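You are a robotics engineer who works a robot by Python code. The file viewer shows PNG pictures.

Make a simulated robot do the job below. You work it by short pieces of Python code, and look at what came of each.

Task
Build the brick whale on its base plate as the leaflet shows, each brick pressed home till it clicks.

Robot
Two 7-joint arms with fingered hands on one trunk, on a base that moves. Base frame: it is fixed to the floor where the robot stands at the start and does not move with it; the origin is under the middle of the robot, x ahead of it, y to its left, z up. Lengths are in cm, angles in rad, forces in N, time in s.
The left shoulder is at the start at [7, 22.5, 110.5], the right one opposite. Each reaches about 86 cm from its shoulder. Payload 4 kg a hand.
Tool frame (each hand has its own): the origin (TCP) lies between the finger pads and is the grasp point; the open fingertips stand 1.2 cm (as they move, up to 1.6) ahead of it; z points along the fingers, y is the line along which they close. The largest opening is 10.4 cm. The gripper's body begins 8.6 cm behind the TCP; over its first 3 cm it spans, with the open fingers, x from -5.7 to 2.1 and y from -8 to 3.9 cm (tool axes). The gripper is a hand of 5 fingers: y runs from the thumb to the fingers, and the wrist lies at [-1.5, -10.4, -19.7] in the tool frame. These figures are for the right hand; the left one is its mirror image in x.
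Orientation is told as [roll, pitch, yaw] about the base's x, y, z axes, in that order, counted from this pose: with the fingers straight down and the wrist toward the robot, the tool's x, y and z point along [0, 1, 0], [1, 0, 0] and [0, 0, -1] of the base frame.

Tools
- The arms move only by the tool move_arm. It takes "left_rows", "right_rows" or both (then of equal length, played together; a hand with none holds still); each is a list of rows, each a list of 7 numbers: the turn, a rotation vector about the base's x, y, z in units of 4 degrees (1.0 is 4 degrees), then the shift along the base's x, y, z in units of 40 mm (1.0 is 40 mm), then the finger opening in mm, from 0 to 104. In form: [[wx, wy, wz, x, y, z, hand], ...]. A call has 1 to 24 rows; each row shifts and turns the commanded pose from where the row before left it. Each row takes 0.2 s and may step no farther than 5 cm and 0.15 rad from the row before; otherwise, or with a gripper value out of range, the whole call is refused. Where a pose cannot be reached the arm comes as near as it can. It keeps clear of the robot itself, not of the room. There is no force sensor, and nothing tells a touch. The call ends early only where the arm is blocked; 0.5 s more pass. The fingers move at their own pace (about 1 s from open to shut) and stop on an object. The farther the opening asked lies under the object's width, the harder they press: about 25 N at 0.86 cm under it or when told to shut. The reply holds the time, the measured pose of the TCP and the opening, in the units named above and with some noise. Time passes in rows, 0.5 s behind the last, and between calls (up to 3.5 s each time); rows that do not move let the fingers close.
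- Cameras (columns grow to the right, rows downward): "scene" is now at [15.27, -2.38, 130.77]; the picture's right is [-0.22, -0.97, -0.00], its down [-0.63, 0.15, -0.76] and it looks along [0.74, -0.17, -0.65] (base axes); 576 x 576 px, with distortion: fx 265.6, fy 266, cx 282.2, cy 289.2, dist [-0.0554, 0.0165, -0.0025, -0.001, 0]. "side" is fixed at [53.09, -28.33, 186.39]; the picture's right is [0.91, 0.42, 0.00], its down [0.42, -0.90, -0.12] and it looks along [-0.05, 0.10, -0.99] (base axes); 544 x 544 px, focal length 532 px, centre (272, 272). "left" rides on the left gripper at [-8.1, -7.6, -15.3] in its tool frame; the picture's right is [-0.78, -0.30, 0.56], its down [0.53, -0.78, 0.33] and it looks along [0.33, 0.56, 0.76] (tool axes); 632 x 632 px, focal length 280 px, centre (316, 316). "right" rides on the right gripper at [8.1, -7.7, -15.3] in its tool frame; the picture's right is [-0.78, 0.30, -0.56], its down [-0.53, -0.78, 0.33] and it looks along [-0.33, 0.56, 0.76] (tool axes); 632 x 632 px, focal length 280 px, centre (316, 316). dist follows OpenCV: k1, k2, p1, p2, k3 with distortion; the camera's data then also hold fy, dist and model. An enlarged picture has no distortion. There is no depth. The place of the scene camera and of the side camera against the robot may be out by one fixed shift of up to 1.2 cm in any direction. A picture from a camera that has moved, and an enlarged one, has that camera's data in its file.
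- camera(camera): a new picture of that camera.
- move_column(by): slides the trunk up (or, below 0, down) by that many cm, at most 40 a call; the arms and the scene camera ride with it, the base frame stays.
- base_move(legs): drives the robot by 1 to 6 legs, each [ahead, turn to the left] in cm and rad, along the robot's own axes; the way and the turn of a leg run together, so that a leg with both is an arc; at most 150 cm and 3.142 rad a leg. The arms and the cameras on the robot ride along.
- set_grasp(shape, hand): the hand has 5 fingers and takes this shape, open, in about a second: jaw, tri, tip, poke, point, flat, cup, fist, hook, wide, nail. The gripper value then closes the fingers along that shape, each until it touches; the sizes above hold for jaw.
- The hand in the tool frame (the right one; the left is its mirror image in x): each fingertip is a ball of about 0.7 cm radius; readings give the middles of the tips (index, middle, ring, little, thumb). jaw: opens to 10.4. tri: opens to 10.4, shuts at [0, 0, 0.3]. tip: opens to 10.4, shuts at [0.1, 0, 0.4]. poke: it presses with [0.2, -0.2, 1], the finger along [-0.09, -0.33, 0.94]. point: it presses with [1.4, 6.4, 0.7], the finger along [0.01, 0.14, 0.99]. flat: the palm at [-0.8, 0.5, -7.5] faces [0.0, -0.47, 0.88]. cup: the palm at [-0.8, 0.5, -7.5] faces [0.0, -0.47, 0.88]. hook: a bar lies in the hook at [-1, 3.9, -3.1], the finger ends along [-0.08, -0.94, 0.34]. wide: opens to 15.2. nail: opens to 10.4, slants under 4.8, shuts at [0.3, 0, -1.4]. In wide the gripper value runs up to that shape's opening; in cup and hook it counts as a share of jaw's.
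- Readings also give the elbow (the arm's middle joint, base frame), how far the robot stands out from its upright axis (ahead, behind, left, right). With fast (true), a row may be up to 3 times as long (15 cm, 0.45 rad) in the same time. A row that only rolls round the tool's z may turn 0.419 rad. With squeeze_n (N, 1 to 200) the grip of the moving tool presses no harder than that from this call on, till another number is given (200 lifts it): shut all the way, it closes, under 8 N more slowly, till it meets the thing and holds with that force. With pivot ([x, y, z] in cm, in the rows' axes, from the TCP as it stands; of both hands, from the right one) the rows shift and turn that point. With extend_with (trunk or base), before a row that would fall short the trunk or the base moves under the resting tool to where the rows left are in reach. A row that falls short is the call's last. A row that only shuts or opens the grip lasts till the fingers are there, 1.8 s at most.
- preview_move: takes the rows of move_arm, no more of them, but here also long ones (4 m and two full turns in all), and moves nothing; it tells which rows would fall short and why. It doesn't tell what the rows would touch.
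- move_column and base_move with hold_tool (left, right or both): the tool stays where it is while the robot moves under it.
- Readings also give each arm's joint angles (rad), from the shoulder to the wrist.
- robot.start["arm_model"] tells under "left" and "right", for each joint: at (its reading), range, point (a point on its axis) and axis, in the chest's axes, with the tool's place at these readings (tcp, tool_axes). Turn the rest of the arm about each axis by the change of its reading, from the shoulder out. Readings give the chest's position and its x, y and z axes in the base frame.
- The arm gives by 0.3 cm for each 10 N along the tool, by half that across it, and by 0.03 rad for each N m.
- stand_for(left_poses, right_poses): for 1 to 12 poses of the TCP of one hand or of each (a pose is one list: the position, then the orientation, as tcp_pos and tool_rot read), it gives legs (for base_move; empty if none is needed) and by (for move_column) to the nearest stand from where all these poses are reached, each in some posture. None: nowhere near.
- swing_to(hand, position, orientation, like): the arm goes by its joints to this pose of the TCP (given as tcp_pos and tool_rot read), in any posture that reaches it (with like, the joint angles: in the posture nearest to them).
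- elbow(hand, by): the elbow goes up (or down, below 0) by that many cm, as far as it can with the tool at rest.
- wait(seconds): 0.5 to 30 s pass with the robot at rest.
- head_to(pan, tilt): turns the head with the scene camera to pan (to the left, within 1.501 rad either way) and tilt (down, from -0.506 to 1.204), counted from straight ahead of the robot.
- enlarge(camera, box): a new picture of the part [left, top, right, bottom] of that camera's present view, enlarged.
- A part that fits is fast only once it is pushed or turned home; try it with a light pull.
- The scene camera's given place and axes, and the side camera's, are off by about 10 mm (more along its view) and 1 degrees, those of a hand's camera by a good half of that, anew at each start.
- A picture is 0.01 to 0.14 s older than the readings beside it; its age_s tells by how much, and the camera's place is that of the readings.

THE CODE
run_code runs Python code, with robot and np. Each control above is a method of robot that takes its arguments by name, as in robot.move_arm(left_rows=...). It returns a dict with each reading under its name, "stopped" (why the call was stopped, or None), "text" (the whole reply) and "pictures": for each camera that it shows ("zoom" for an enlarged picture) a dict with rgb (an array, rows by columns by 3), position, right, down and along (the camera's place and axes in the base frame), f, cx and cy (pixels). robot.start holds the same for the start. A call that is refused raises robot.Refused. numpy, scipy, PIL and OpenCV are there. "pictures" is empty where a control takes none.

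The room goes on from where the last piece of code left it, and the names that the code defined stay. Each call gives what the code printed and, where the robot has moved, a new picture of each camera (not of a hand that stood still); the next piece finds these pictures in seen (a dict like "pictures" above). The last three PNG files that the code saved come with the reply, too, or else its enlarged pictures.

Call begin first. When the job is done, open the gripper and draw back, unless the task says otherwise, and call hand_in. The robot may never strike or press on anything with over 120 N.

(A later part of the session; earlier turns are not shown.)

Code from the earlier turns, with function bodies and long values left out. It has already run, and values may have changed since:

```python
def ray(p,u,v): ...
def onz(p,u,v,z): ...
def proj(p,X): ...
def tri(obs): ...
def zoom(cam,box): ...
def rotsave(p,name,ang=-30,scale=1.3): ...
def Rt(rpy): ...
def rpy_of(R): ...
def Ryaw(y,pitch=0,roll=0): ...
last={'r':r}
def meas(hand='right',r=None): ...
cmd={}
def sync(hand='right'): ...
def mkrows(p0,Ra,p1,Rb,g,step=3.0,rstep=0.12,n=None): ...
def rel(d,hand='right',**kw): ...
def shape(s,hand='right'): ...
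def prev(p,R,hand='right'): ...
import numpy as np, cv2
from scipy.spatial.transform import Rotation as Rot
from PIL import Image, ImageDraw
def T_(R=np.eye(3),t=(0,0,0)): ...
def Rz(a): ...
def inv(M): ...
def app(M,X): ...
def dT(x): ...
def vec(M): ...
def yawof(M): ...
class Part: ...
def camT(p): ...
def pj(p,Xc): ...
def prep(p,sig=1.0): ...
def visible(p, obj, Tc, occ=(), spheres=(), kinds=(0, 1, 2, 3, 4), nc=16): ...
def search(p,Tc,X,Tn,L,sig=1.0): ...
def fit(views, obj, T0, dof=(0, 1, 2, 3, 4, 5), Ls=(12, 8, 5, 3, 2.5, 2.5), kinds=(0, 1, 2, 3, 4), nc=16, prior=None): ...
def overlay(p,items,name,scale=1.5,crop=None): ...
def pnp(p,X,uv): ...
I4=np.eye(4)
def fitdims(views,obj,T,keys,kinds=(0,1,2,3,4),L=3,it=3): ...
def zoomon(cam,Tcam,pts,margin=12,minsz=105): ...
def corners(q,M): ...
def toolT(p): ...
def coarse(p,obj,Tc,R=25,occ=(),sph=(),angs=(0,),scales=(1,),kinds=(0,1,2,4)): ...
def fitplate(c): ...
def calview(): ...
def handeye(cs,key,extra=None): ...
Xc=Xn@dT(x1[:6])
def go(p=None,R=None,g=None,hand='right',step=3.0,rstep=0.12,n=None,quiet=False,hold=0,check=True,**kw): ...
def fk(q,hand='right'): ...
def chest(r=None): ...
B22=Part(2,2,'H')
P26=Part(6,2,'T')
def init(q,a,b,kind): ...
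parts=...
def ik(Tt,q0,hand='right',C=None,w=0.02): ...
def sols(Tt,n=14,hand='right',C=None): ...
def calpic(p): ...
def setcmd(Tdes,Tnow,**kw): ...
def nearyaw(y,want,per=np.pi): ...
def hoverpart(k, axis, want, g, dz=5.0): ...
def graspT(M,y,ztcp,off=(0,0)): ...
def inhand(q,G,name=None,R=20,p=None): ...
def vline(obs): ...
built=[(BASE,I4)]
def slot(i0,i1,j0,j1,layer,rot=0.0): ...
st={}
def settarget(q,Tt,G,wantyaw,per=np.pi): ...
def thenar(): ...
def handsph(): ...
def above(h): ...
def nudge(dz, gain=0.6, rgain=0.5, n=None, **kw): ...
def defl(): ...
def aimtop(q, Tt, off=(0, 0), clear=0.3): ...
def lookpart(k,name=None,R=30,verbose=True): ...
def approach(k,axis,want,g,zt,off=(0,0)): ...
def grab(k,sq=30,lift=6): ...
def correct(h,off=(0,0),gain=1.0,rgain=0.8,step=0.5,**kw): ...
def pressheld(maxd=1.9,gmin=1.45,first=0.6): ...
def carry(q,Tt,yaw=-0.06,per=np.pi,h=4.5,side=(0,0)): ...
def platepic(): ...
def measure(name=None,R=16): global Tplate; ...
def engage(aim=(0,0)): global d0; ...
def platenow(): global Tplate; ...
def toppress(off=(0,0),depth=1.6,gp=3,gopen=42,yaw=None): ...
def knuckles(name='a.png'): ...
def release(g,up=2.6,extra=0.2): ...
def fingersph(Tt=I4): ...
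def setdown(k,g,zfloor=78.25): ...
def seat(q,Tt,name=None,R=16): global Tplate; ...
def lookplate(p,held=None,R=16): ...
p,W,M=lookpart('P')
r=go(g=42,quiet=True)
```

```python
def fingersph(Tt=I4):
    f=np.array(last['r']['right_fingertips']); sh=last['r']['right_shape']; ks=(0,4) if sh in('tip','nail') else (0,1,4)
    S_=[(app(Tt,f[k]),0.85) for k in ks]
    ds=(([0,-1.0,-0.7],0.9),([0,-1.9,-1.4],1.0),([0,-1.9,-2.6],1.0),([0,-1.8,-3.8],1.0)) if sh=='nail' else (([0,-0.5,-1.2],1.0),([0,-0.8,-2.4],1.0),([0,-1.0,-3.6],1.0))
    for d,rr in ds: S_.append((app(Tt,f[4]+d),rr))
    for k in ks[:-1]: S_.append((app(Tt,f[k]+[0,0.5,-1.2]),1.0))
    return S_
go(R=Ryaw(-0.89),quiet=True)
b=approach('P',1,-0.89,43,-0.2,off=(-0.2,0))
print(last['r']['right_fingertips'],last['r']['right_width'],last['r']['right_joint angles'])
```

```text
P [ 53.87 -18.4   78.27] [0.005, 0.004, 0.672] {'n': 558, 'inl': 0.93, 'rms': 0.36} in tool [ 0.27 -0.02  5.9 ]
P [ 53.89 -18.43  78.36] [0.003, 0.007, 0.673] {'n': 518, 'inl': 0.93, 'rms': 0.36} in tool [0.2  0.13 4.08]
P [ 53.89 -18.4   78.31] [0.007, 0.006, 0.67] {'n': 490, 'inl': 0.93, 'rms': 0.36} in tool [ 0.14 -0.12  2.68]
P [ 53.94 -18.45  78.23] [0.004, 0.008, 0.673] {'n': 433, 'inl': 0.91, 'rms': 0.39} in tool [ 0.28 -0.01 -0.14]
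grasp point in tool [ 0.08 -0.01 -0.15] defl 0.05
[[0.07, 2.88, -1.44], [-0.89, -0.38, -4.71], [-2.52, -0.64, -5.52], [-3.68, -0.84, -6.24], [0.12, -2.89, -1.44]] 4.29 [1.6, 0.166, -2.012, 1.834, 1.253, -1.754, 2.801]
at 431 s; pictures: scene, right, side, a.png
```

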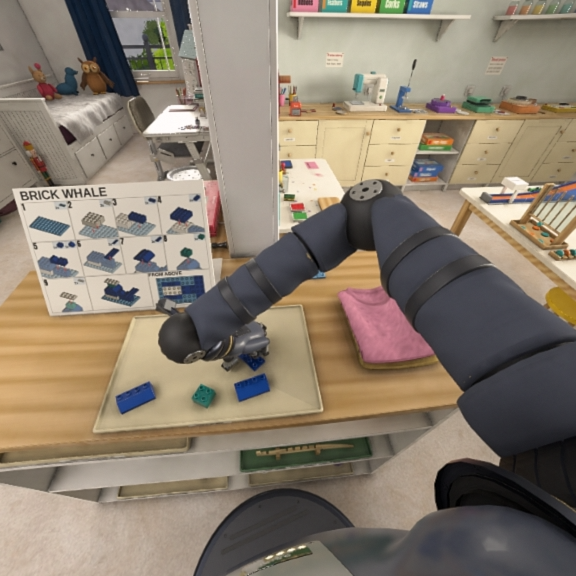

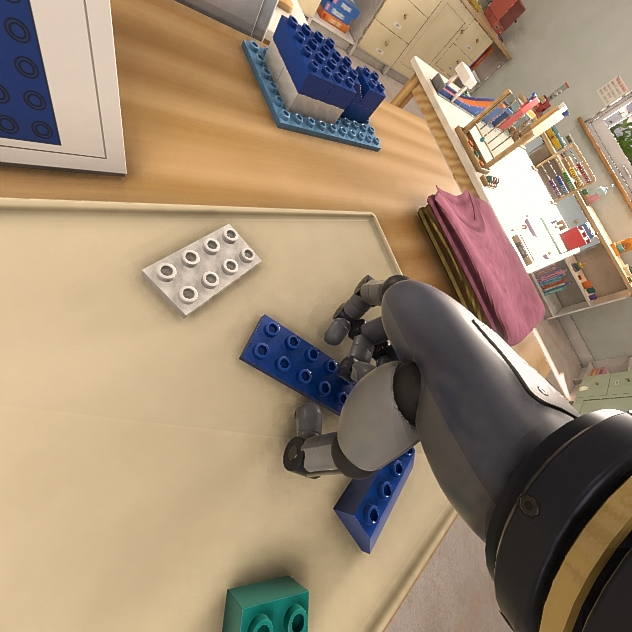

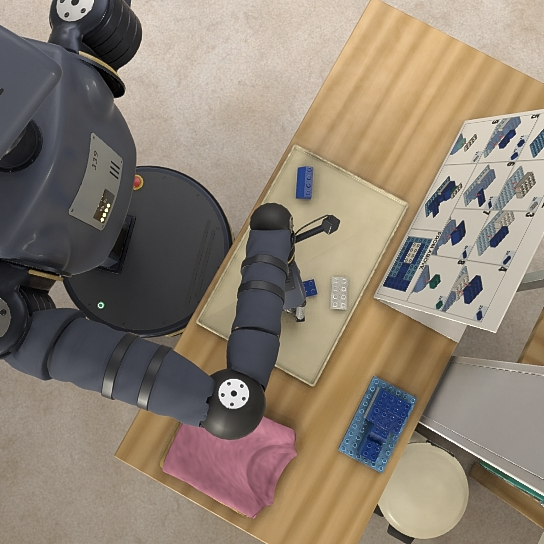

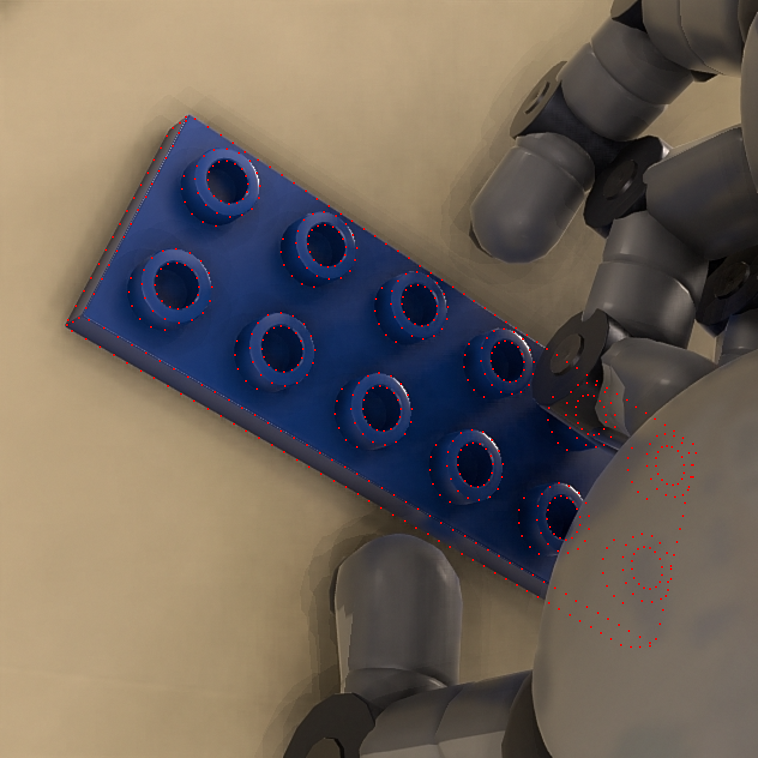

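```python
def nailgrab(k,z0):
    zprev=z0
    for i in range(5):
        rel([0,0,-0.22],step=0.22,quiet=True); p,W,M=lookpart(k); G=inv(toolT(p))@M
        if i>0 and zprev-G[2,3]<0.08 and G[2,3]<-0.4: break
        zprev=G[2,3]
    st['G']=G; st['q']=parts[k][0]
    r=go(g=0,squeeze_n=5,quiet=True); print(r['right_width'],r['right_fingertips'][0],r['right_fingertips'][4])
    st['G']=inhand(st['q'],st['G'])
    rel([0,0,1.6],step=0.8,quiet=True); st['G']=inhand(st['q'],st['G'],'a.png',R=30); r=last['r']; print(r['right_width'],r['right_fingertips'][0],r['right_fingertips'][4])
nailgrab('P',-0.15)
```

```text
P [ 53.84 -18.48  78.08] [0.003, 0.008, 0.672] {'n': 430, 'inl': 0.92, 'rms': 0.41} in tool [ 0.24 -0.   -0.2 ]
P [ 53.88 -18.46  78.25] [0.003, 0.006, 0.672] {'n': 423, 'inl': 0.89, 'rms': 0.4} in tool [ 0.24  0.01 -0.56]
P [ 53.82 -18.46  78.14] [0.002, 0.005, 0.673] {'n': 423, 'inl': 0.88, 'rms': 0.4} in tool [ 0.24  0.04 -0.6 ]
3.33 [0.21, 2.12, -1.38] [0.16, -2.49, -1.51]
in hand [ 0.29 -0.01 -0.68] up axis (mrad) [8. 6.] yaw -0.0031 {'n': 622, 'inl': 0.65, 'rms': 0.4}
in hand [ 0.7   0.36 -0.21] up axis (mrad) [56. 45.] yaw -0.0161 {'n': 597, 'inl': 0.22, 'rms': 0.49}
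2.3 [0.23, 0.96, -1.44] [0.11, -2.82, -1.48]
at 435 s; pictures: scene, right, side, a.png
```

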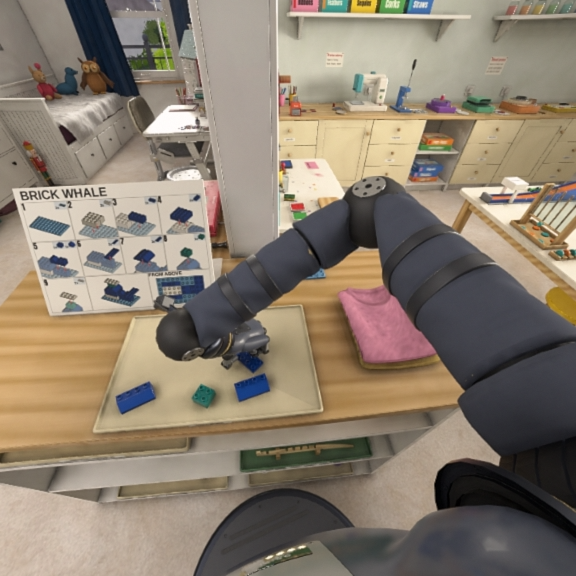

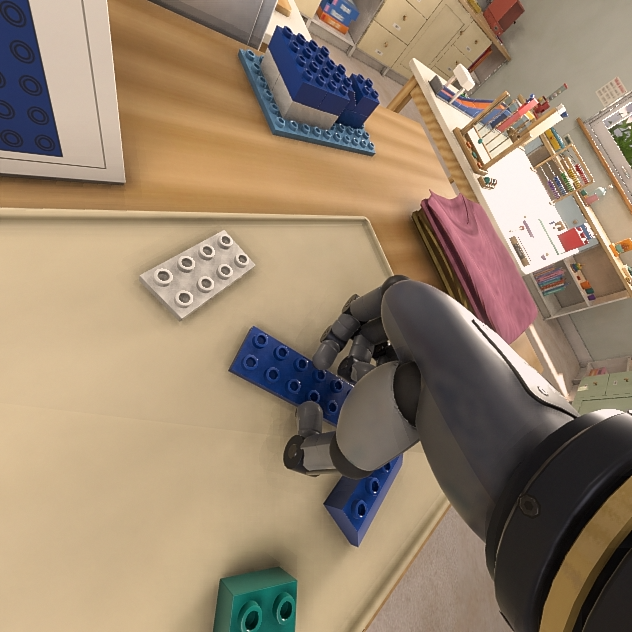

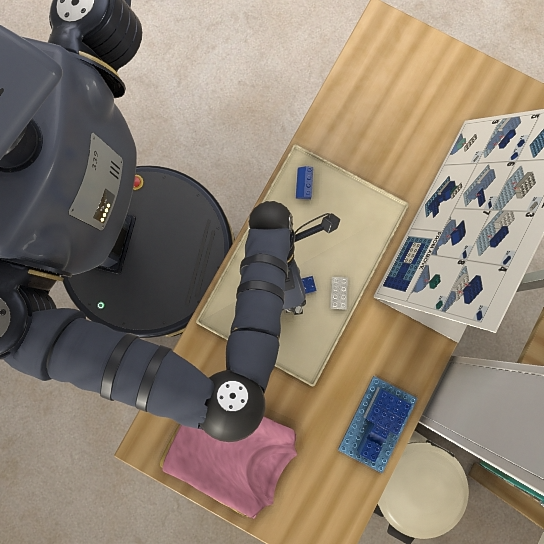

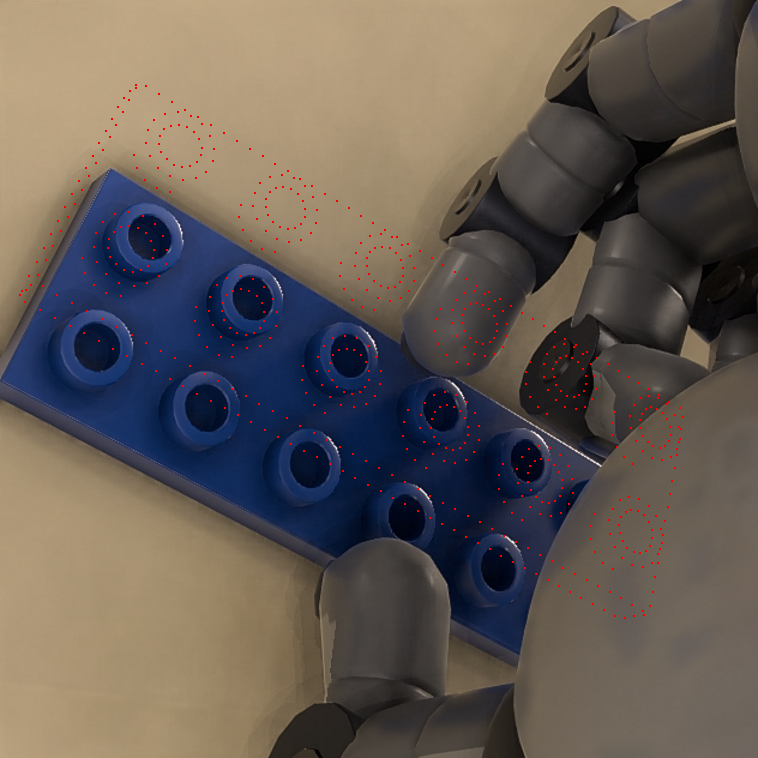

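```python
pz=zoom('right',[220,305,380,465]); W=inv(Xc); best=None
for dy in(-0.9,-0.4):
  for z0 in(-0.4,0.2,0.8):
    G0=T_(np.diag([1,-1,-1.]),[0.3,dy,z0]); Tc=coarse(pz,[(P26,I4)],W@G0,R=25,angs=(-0.04,0,0.04),sph=[(app(W,c),r) for c,r in handsph()])
    G2,info=fit([(pz,W,[],handsph())],[(P26,I4)],Xc@Tc,Ls=(8,6,5,4,3,2.5))
    if best is None or info['inl']>best[1]['inl']: best=(G2,info)
G2,info=best; print(G2[:3,3],G2[:2,2],info,(toolT(pz)@G2)[:3,3]); overlay(pz,[([(P26,I4)],W@G2,[],'red')],'a.png',scale=1.4);
```

```text
[ 0.35 -0.58  0.76] [0.01 0.  ] {'n': 409, 'inl': 0.83, 'rms': 0.38} [ 53.49 -17.99  78.38]
at 436 s; pictures: a.png
```

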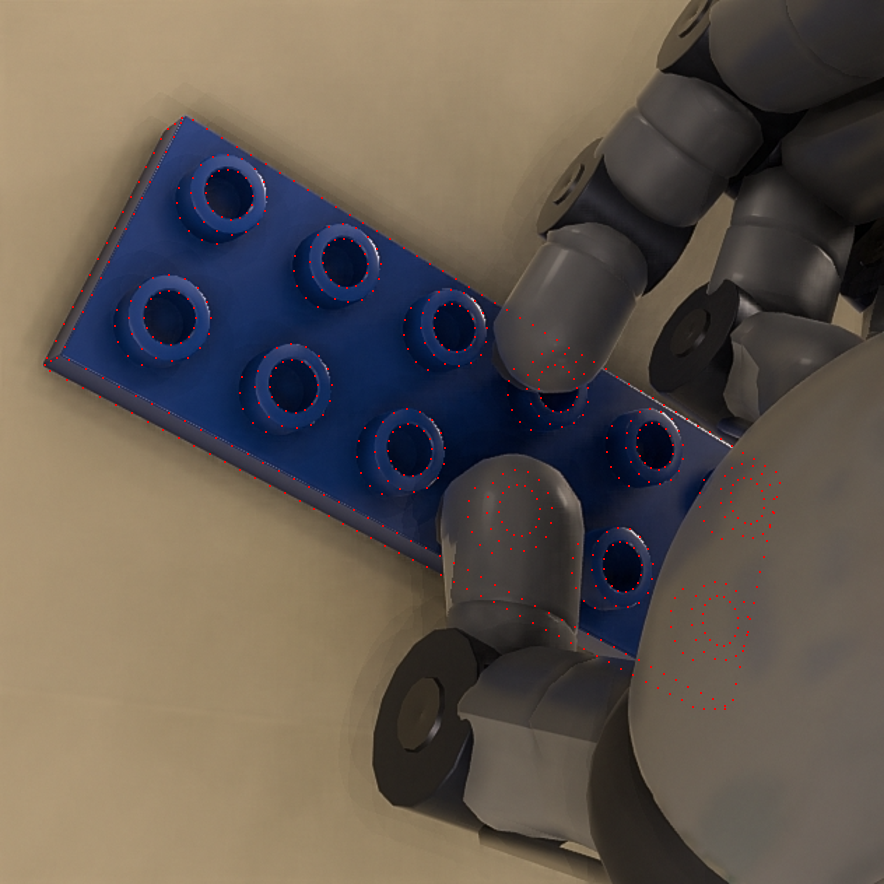

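```python
M=toolT(pz)@G2; parts['P'][1]=T_(Rz(yawof(M)),M[:3,3])
go(g=45,quiet=True); rel([0,0,6],step=1.0,quiet=True)
shape('tri'); go(R=Ryaw(0.68),g=104,quiet=True)
b=approach('P',0,0.7,104,1.45,off=(0,0.15*np.sign(np.cos(yawof(parts['P'][1])-0.68))))
# thumb side a little lower
c=cmd['right']; Rr=Rot.from_rotvec(c['R']@np.array([-0.014,0,0])).as_matrix(); print('thumb dz',((Rr@c['R']-c['R'])@np.array([0,-5.5,0]))[2])
```

```text
P [ 53.6  -17.95  78.36] [0.002, -0.005, 0.694] {'n': 646, 'inl': 0.93, 'rms': 0.35} in tool [-0.08  0.06  5.92]
P [ 53.47 -17.89  78.3 ] [0.001, -0.003, 0.693] {'n': 639, 'inl': 0.94, 'rms': 0.34} in tool [-0.09 -0.04  4.02]
P [ 53.5  -17.94  78.28] [0.001, -0.004, 0.694] {'n': 635, 'inl': 0.93, 'rms': 0.33} in tool [-0.18 -0.15  2.79]
P [ 53.45 -17.98  78.37] [0.0, -0.002, 0.692] {'n': 650, 'inl': 0.89, 'rms': 0.35} in tool [-0.28  0.04  1.43]
grasp point in tool [-0.13  0.04  1.43] defl 0.13
thumb dz -0.07699826825136319
at 448 s; pictures: scene, right, side, a.png
```

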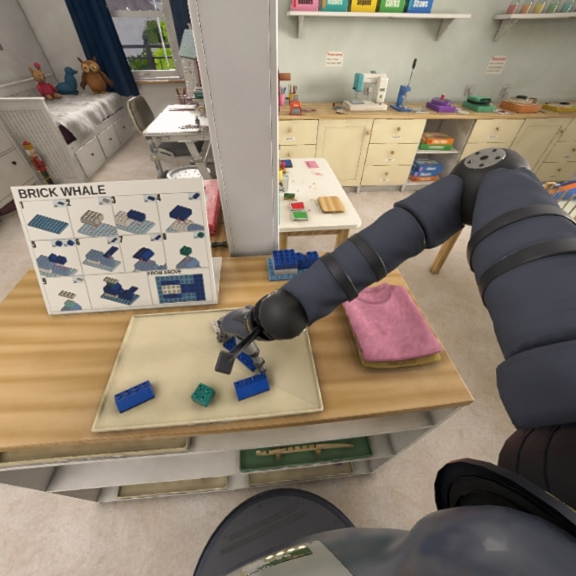

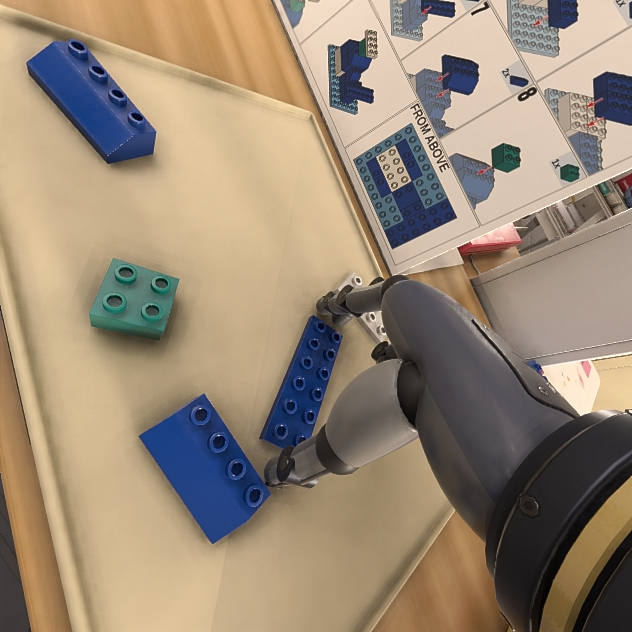

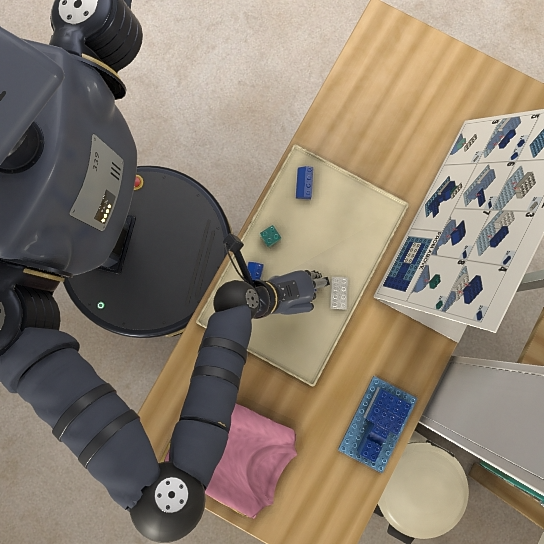

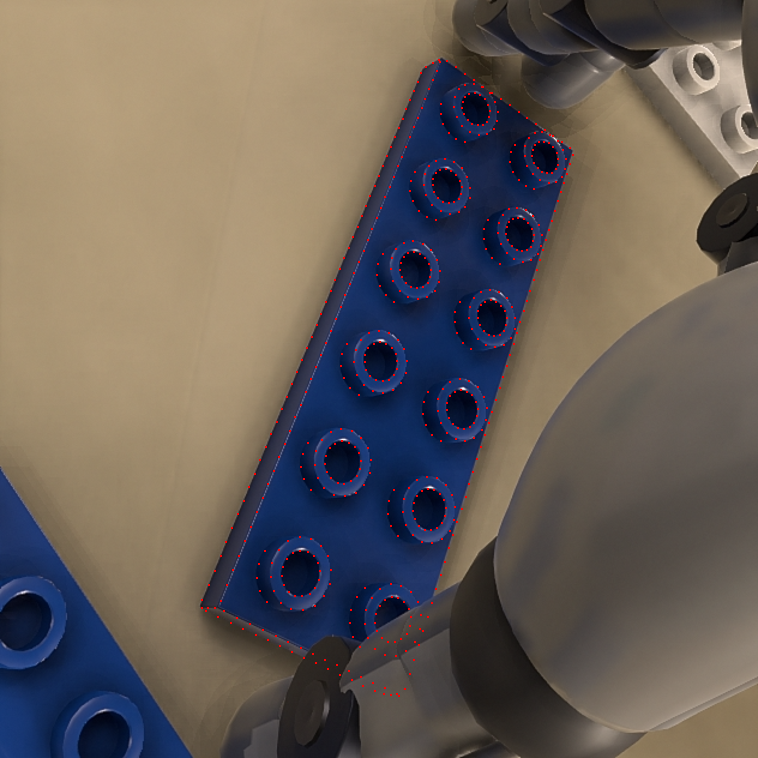

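```python
go(c['p']+c['R']@np.array([-0.13,0,0.15]),Rr@c['R'],quiet=True); p,W,M=lookpart('P'); G=inv(toolT(p))@M
for i in range(3):
    if G[2,3]<1.13: break
    rel([0,0,-min(0.15,G[2,3]-1.08)],quiet=True); p,W,M=lookpart('P'); G=inv(toolT(p))@M
st['G']=G; st['q']=P26
def tips(): r=last['r']; print('w',r['right_width'],[r['right_fingertips'][i] for i in(0,1,4)])
r=go(g=0,squeeze_n=12,quiet=True); tips()
for i in range(2):
    r=robot.wait(seconds=1.0); last['r']=r; tips()
st['G']=inhand(P26,st['G'],'a.png')
```

```text
P [ 53.46 -17.87  78.23] [-0.0, -0.003, 0.694] {'n': 650, 'inl': 0.9, 'rms': 0.37} in tool [-0.11 -0.    1.21]
P [ 53.57 -17.85  78.29] [0.0, -0.002, 0.694] {'n': 650, 'inl': 0.89, 'rms': 0.36} in tool [-0.07  0.03  1.12]
w 9.13 [[0.97, 5.38, 0.43], [-0.79, 5.4, 0.44], [-0.05, -5.12, 0.3]]
w 8.91 [[0.88, 5.29, 0.48], [-0.85, 5.3, 0.43], [-0.05, -5.12, 0.3]]
w 8.91 [[0.88, 5.29, 0.48], [-0.85, 5.3, 0.43], [-0.05, -5.12, 0.3]]
in hand [-0.1   0.1   1.34] up axis (mrad) [-2. 11.] yaw 1.5621 {'n': 603, 'inl': 0.91, 'rms': 0.36}
at 455 s; pictures: scene, right, side, a.png
```

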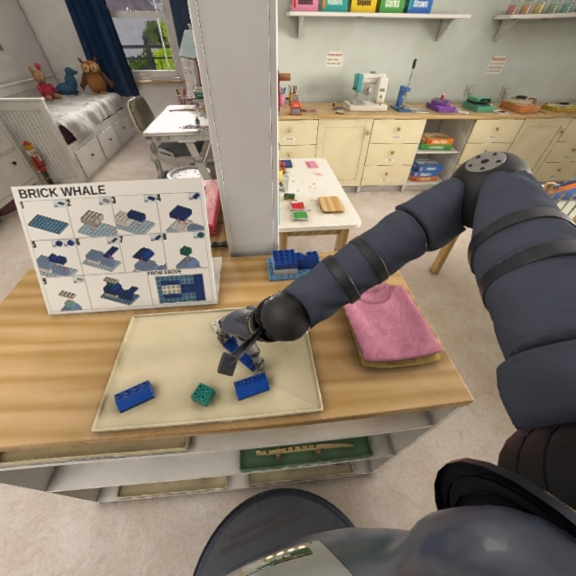

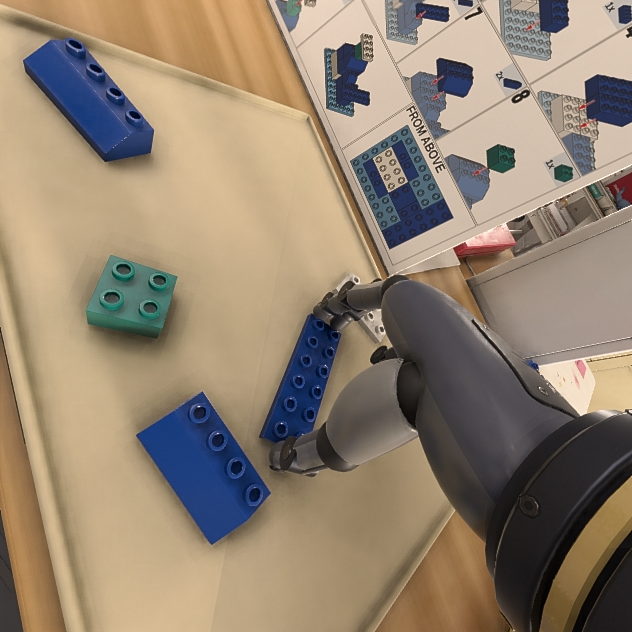

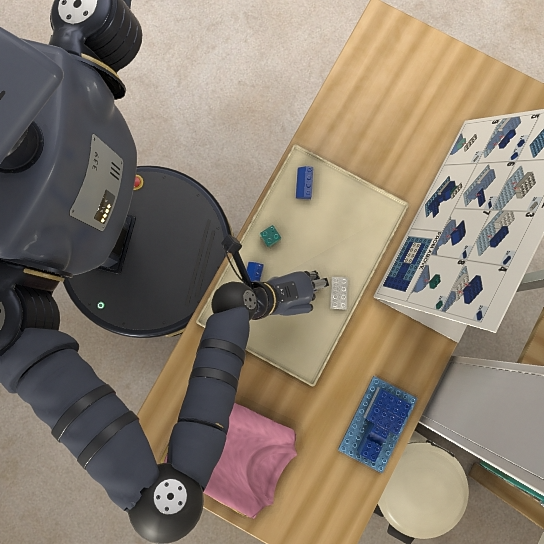

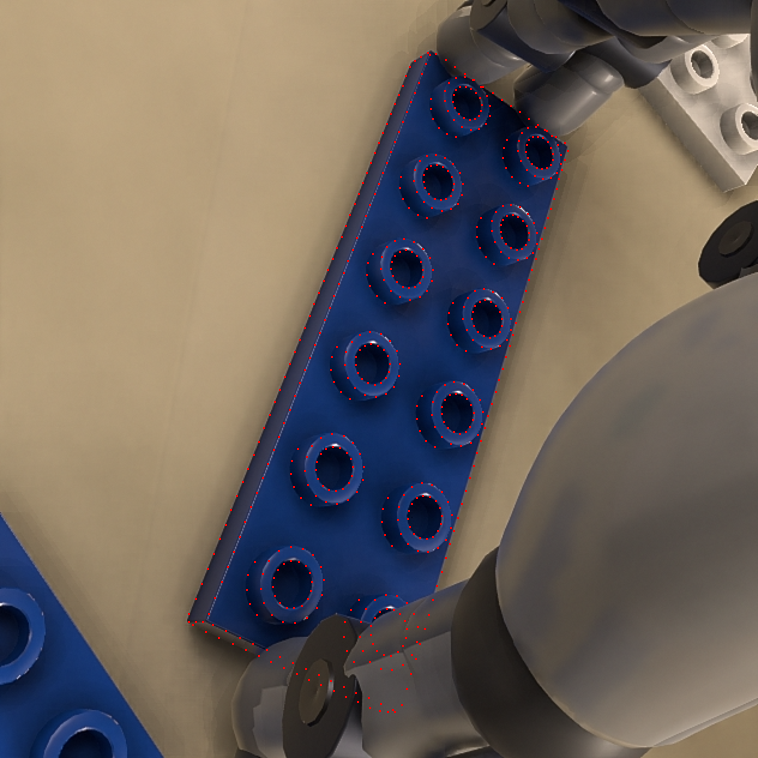

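```python
rel([0,0,0.5],step=0.25,quiet=True); tips(); st['G']=inhand(P26,st['G'])
r=robot.wait(seconds=1.0); last['r']=r; tips(); st['G']=inhand(P26,st['G'],'a.png'); print((T_(*meas()[::-1])@st['G'])[:3,3])
```

```text
w 8.8 [[0.84, 5.2, 0.44], [-0.97, 5.16, 0.4], [0.1, -4.83, 0.41]]
in hand [-0.1   0.18  1.63] up axis (mrad) [-1. -1.] yaw 1.5644 {'n': 573, 'inl': 0.91, 'rms': 0.35}
w 8.42 [[0.87, 4.98, 0.44], [-0.83, 4.94, 0.44], [-0.03, -4.48, 0.4]]
in hand [-0.12  0.06  1.71] up axis (mrad) [-1.  6.] yaw 1.568 {'n': 539, 'inl': 0.94, 'rms': 0.35}
[ 53.47 -17.91  78.36]
at 457 s; pictures: scene, right, side, a.png
```

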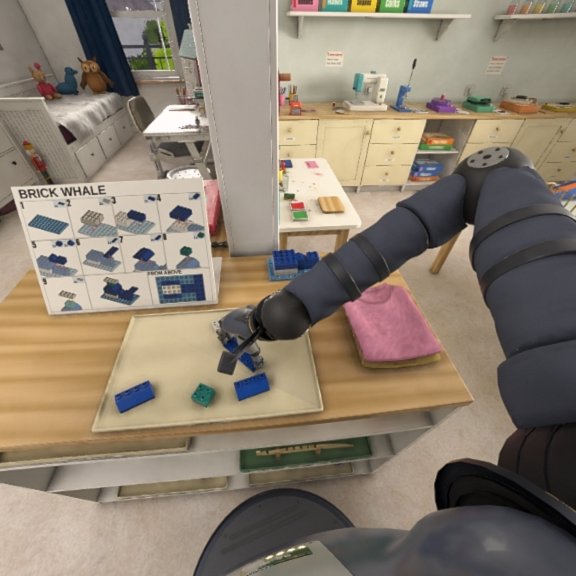

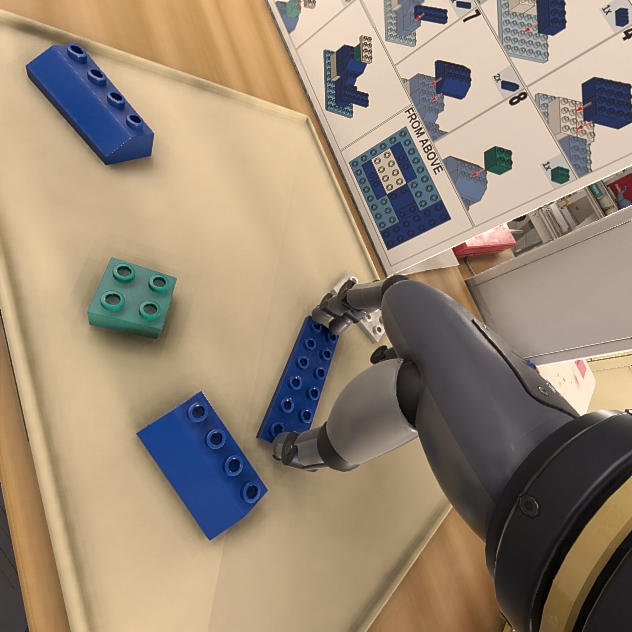

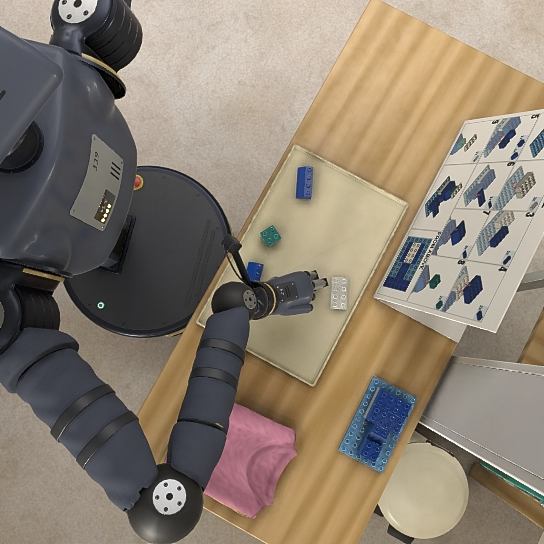

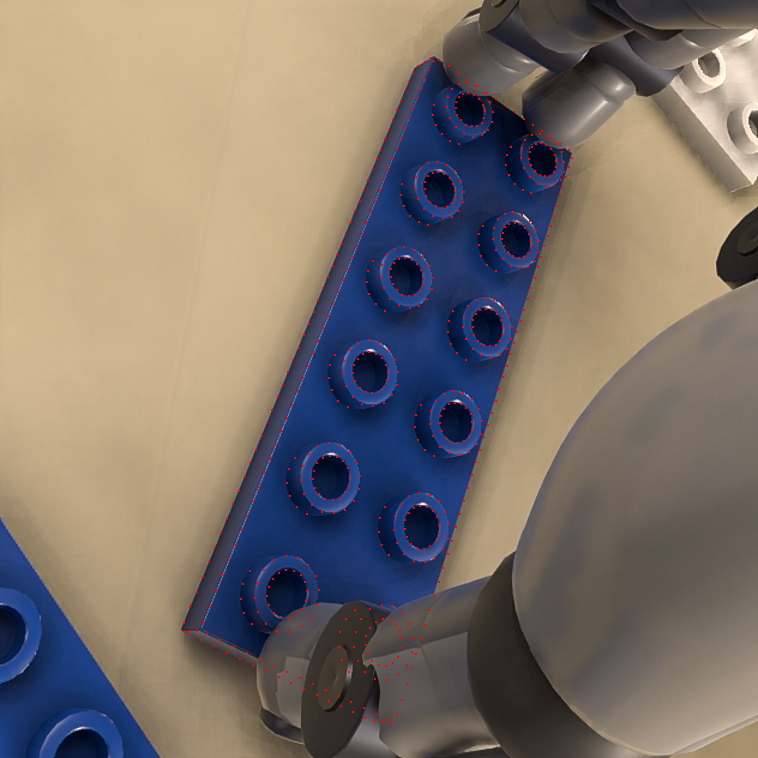

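```python
go(g=104,quiet=True); rel([0,0,6],step=1.0,quiet=True); lookpart('P')
shape('nail'); go(R=Ryaw(-0.89),g=42,quiet=True)
sg=np.sign(np.cos(yawof(parts['P'][1])-0.68))
b=approach('P',1,-0.89,42,-0.2,off=(-0.2*sg,0)); tips()
G=st['G']
for i in range(4):
    if G[2,3]<-0.53: break
    rel([0,0,-min(0.18,G[2,3]+0.6)],quiet=True); p,W,M=lookpart('P'); G=inv(toolT(p))@M
st['G']=G
r=go(g=0,squeeze_n=5,quiet=True); tips(); st['G']=inhand(P26,st['G'])
for i in range(2):
    r=robot.wait(seconds=0.7); last['r']=r; tips(); st['G']=inhand(P26,st['G'],'a.png')
```

```text
P [ 53.42 -18.02  78.31] [0.001, -0.002, 0.695] {'n': 644, 'inl': 0.92, 'rms': 0.33} in tool [-0.19  0.06  7.63]
P [ 53.29 -18.2   78.15] [0.002, 0.007, 0.695] {'n': 548, 'inl': 0.95, 'rms': 0.35} in tool [ 0.32 -0.19  6.06]
P [ 53.54 -18.12  78.25] [0.004, 0.008, 0.691] {'n': 510, 'inl': 0.93, 'rms': 0.36} in tool [0.29 0.16 4.09]
P [ 53.43 -17.94  78.17] [0.004, -0.003, 0.692] {'n': 482, 'inl': 0.94, 'rms': 0.37} in tool [0.11 0.07 2.53]
P [ 53.46 -18.11  78.15] [0.005, 0.007, 0.691] {'n': 432, 'inl': 0.92, 'rms': 0.4} in tool [ 0.41 -0.06 -0.03]
grasp point in tool [ 0.21 -0.06 -0.02] defl 0.14
w 4.27 [[0.11, 2.81, -1.38], [-0.96, -0.36, -4.78], [0.06, -2.73, -1.49]]
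P [ 53.4  -18.08  78.17] [0.003, 0.008, 0.689] {'n': 430, 'inl': 0.91, 'rms': 0.39} in tool [ 0.39 -0.04 -0.29]
P [ 53.48 -18.02  78.11] [0.004, 0.006, 0.69] {'n': 425, 'inl': 0.92, 'rms': 0.4} in tool [ 0.3  -0.03 -0.38]
P [ 53.42 -18.03  78.2 ] [0.002, 0.005, 0.691] {'n': 420, 'inl': 0.89, 'rms': 0.38} in tool [ 0.31 -0.11 -0.58]
w 2.61 [[0.3, 2.07, -1.28], [-0.96, -0.44, -5.35], [0.17, -2.29, -1.46]]
in hand [ 0.37 -0.16 -0.6 ] up axis (mrad) [2. 3.] yaw -0.0082 {'n': 596, 'inl': 0.68, 'rms': 0.39}
w 2.6 [[0.3, 2.07, -1.28], [-0.91, -0.31, -5.67], [0.12, -2.19, -1.54]]
in hand [ 0.36 -0.15 -0.59] up axis (mrad) [3. 3.] yaw -0.0084 {'n': 586, 'inl': 0.7, 'rms': 0.4}
w 2.6 [[0.3, 2.07, -1.28], [-0.91, -0.31, -5.67], [0.12, -2.19, -1.54]]
in hand [ 0.37 -0.15 -0.59] up axis (mrad) [3. 2.] yaw -0.0089 {'n': 586, 'inl': 0.7, 'rms': 0.4}
at 473 s; pictures: scene, right, side, a.png
```

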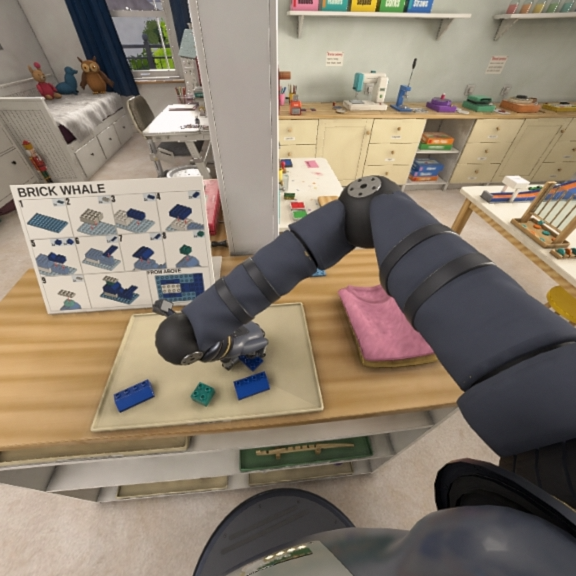

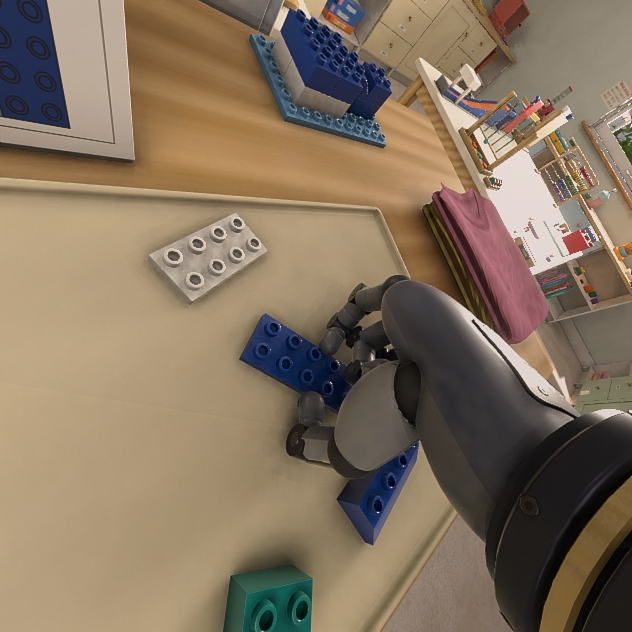

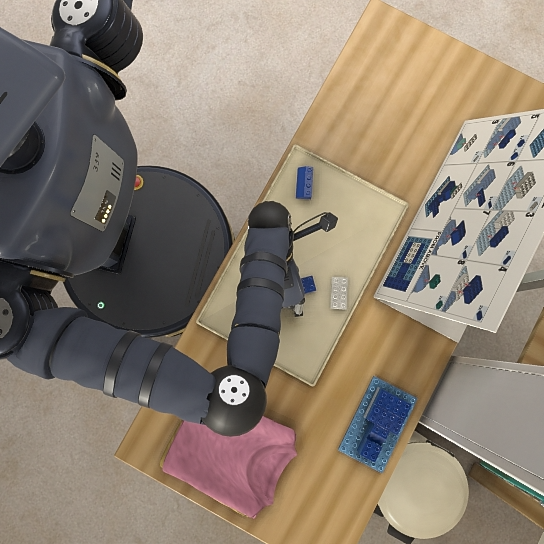

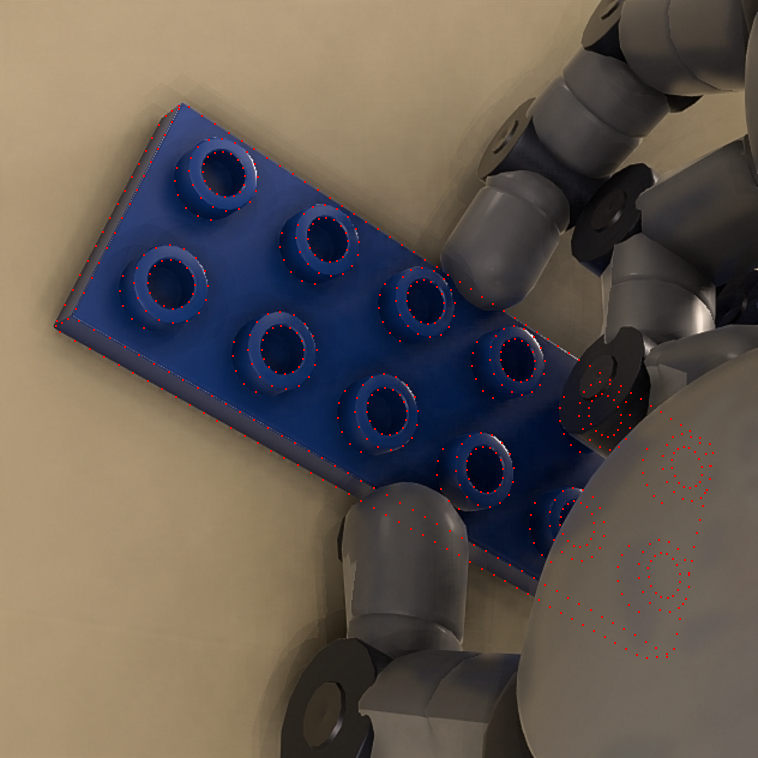

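```python
def refit(q,G0,name='a.png',dzs=(0,0.7,1.4),dys=(0,-0.5,0.5)):
    pz=zoomon('right',Xc,corners(q,G0),margin=22); W=inv(Xc); best=None
    for dz in dzs:
      for dy in dys:
        Tc=coarse(pz,[(q,I4)],W@T_(t=[0,dy,dz])@G0,R=22,angs=(-0.04,0,0.04),sph=[(app(W,c),r) for c,r in handsph()])
        G2,info=fit([(pz,W,[],handsph())],[(q,I4)],Xc@Tc,Ls=(8,6,5,4,3,2.5))
        if best is None or info['inl']>best[1]['inl']: best=(G2,info)
        if info['inl']>0.8: break
      if best[1]['inl']>0.8: break
    G2,info=best; print('in tool',G2[:3,3],'up',np.round(1000*G2[:2,2]),info,'world',(toolT(pz)@G2)[:3,3]); overlay(pz,[([(q,I4)],W@G2,[],'red')],name,scale=1.2); st['Mw']=toolT(pz)@G2
    return G2
rel([0,0,1.6],step=0.8,quiet=True); tips(); st['G']=refit(P26,st['G'])
```

```text
w 2.54 [[0.3, 2.07, -1.28], [-0.91, -0.31, -5.67], [0.12, -2.19, -1.54]]
in tool [ 0.35 -0.14 -0.48] up [68. 12.] {'n': 399, 'inl': 0.93, 'rms': 0.4} world [ 53.42 -17.86  79.89]
at 474 s; pictures: scene, right, side, a.png
```

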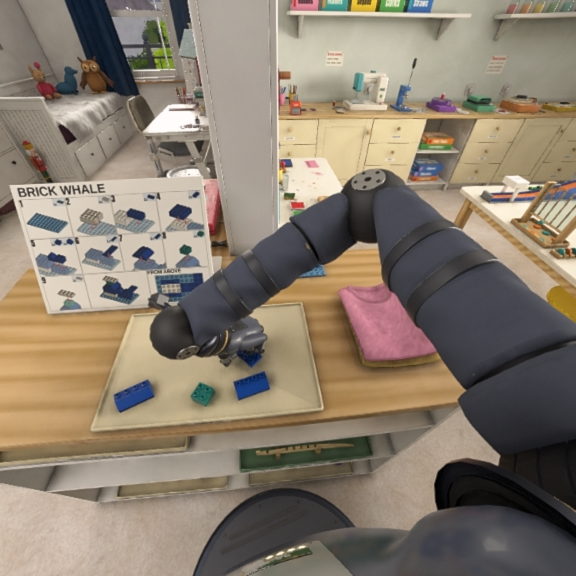

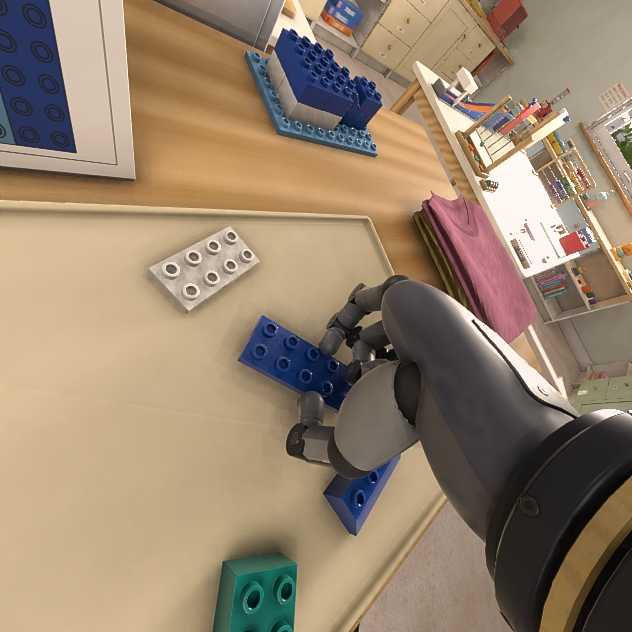

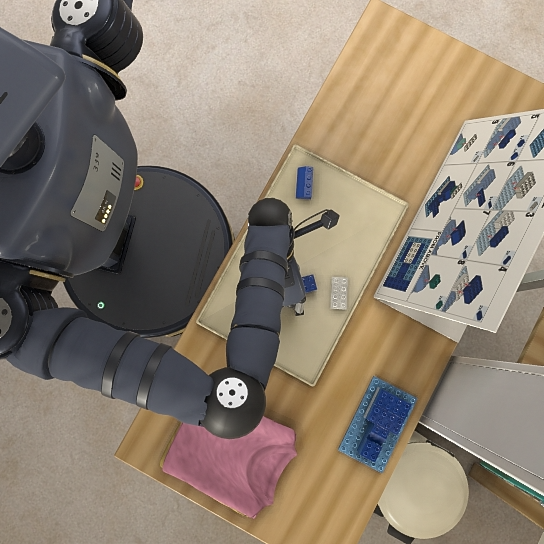

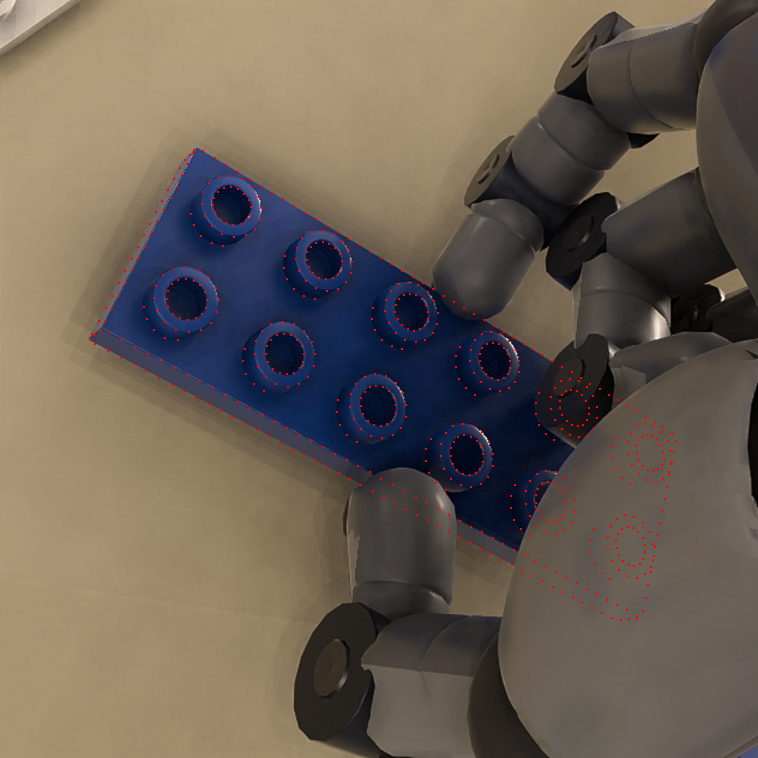

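```python
parts['G'][1][:2,3]=[45.1,-9.9]
Pk=parts.pop('P')
try: lookpart('G',R=45)
except Exception as e: print(e)
Mg=parts['G'][1]; print(Mg[:3,3],yawof(Mg))
yg=nearyaw(yawof(Mg),-0.586,np.pi/2)
rel([0,0,2.6],step=0.8,quiet=True)
c=cmd['right']; mp,mR=meas(); Rn=Ryaw(yg); tgt=np.r_[Mg[:2,3],0]-Rn@np.r_[st['G'][:2,3],0]; tgt[2]=c['p'][2]; tgt[:2]+=(c['p']-mp)[:2]
go(tgt,Rn,step=1.5,rstep=0.06,quiet=True); tips(); st['G']=refit(P26,st['G'],dzs=(0,0.3))
```

```text
G [ 45.04 -10.11  78.4 ] [-0.002, 0.007, -0.565] {'n': 166, 'inl': 0.89, 'rms': 0.42} in tool [ -1.23 -11.45   1.02]
[ 45.04 -10.11  78.4 ] -0.5650388629267853
w 2.54 [[0.3, 2.07, -1.28], [-0.91, -0.31, -5.67], [0.12, -2.19, -1.54]]
in tool [ 0.35 -0.16 -0.49] up [91. 15.] {'n': 400, 'inl': 0.96, 'rms': 0.34} world [ 44.78 -10.3   82.22]
at 477 s; pictures: scene, right, side, a.png
```

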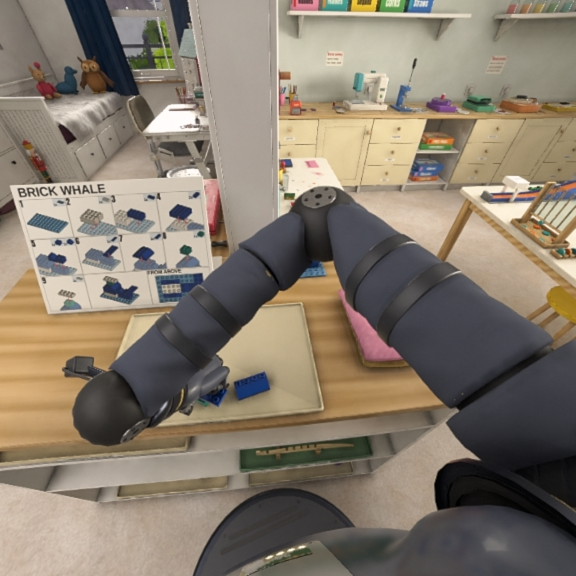

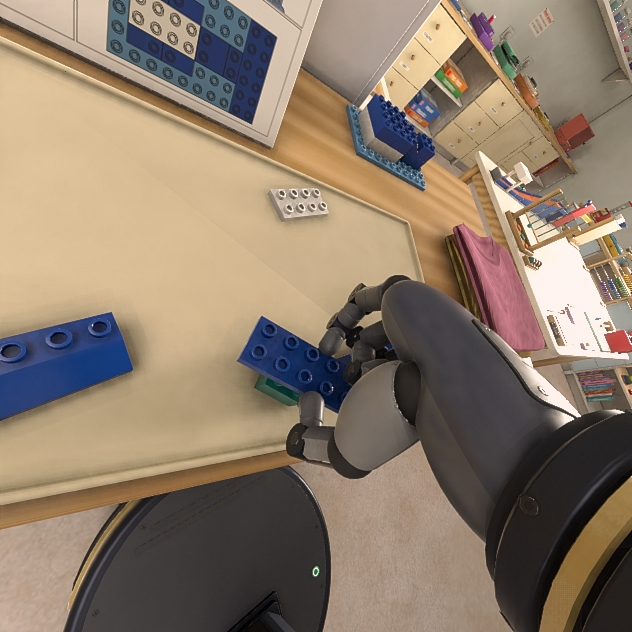

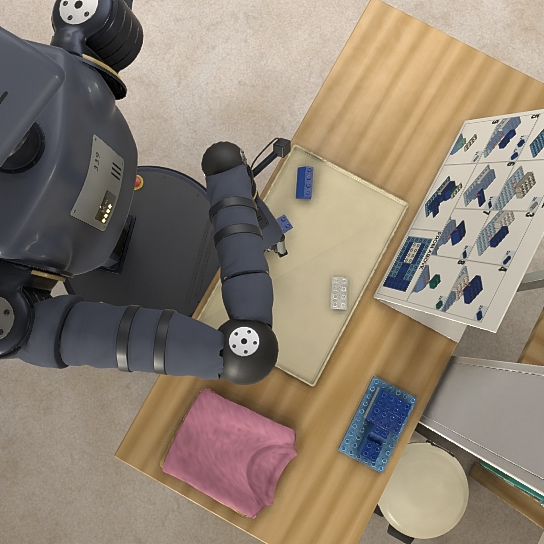

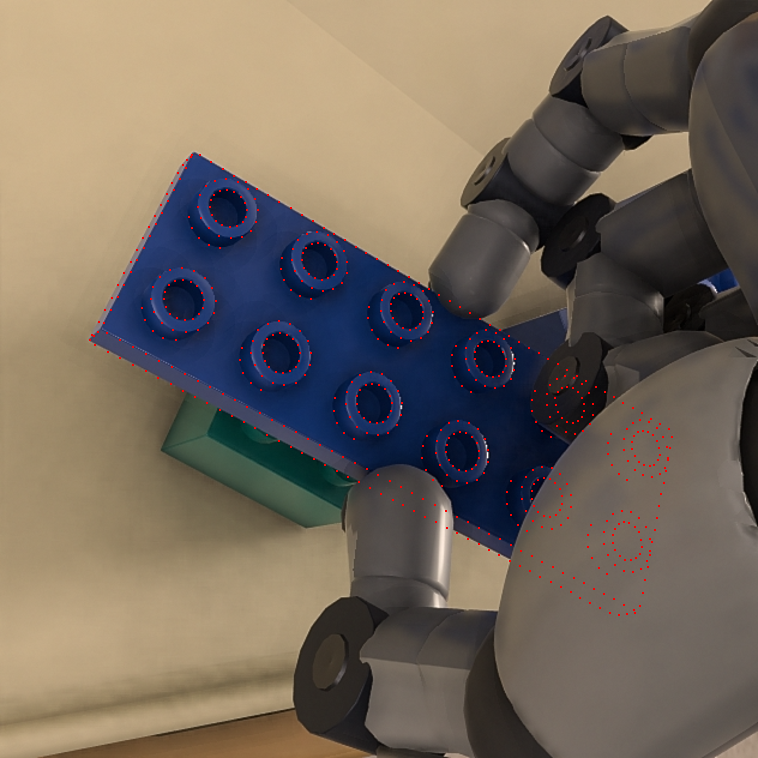

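```python
def relgreen():
    pz=zoomon('right',Xc,corners(P26,st['G']),margin=22); Tt=toolT(pz); W=inv(Tt@Xc); M0=T_(Rz(yawof(Mg)),[*Mg[:2,3],78.27])
    occ=[(P26,Tt@st['G'])]; sph=[(app(Tt,c),r) for c,r in handsph()]
    M1,info=fit([(pz,W,occ,sph)],[(B22,I4)],M0,dof=(0,1,5),Ls=(20,14,10,7,5,3))
    overlay(pz,[([(B22,I4)],W@M1,[(P26,inv(Xc)@st['G'])],'red')],'b.png',scale=1.2)
    d=(M1-Tt@st['G'])[:3,3]; print('green - plate',d,info); return d
d=relgreen()
rel([np.clip(d[0],-0.5,0.5),np.clip(d[1],-0.5,0.5),-1.0],step=0.5,quiet=True); st['G']=refit(P26,st['G'],dzs=(0,))
for i in range(5):
    rel([0,0,-0.2],quiet=True); st['G']=refit(P26,st['G'],dzs=(0,))
    if abs(st['G'][0,2])<0.02 or st['Mw'][2,3]<80.45: break
```

```text
green - plate [ 0.38  0.29 -3.95] {'n': 67, 'inl': 0.9, 'rms': 0.4}
in tool [ 0.35 -0.16 -0.49] up [97. 15.] {'n': 400, 'inl': 0.95, 'rms': 0.35} world [ 45.26 -10.07  81.23]
in tool [ 0.35 -0.16 -0.49] up [99. 15.] {'n': 401, 'inl': 0.94, 'rms': 0.34} world [ 45.36 -10.01  81.01]
in tool [ 0.35 -0.16 -0.49] up [99. 15.] {'n': 401, 'inl': 0.95, 'rms': 0.35} world [45.19 -9.95 81.06]
in tool [ 0.33 -0.18 -0.47] up [110. -47.] {'n': 398, 'inl': 0.94, 'rms': 0.32} world [ 45.06 -10.05  80.59]
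in tool [ 0.34 -0.17 -0.51] up [ 56. -47.] {'n': 396, 'inl': 0.97, 'rms': 0.31} world [ 45.22 -10.03  80.63]
in tool [ 0.35 -0.16 -0.53] up [ 22. -44.] {'n': 397, 'inl': 0.98, 'rms': 0.32} world [45.17 -9.99 80.42]
at 481 s; pictures: scene, right, side, b.png, a.png
```

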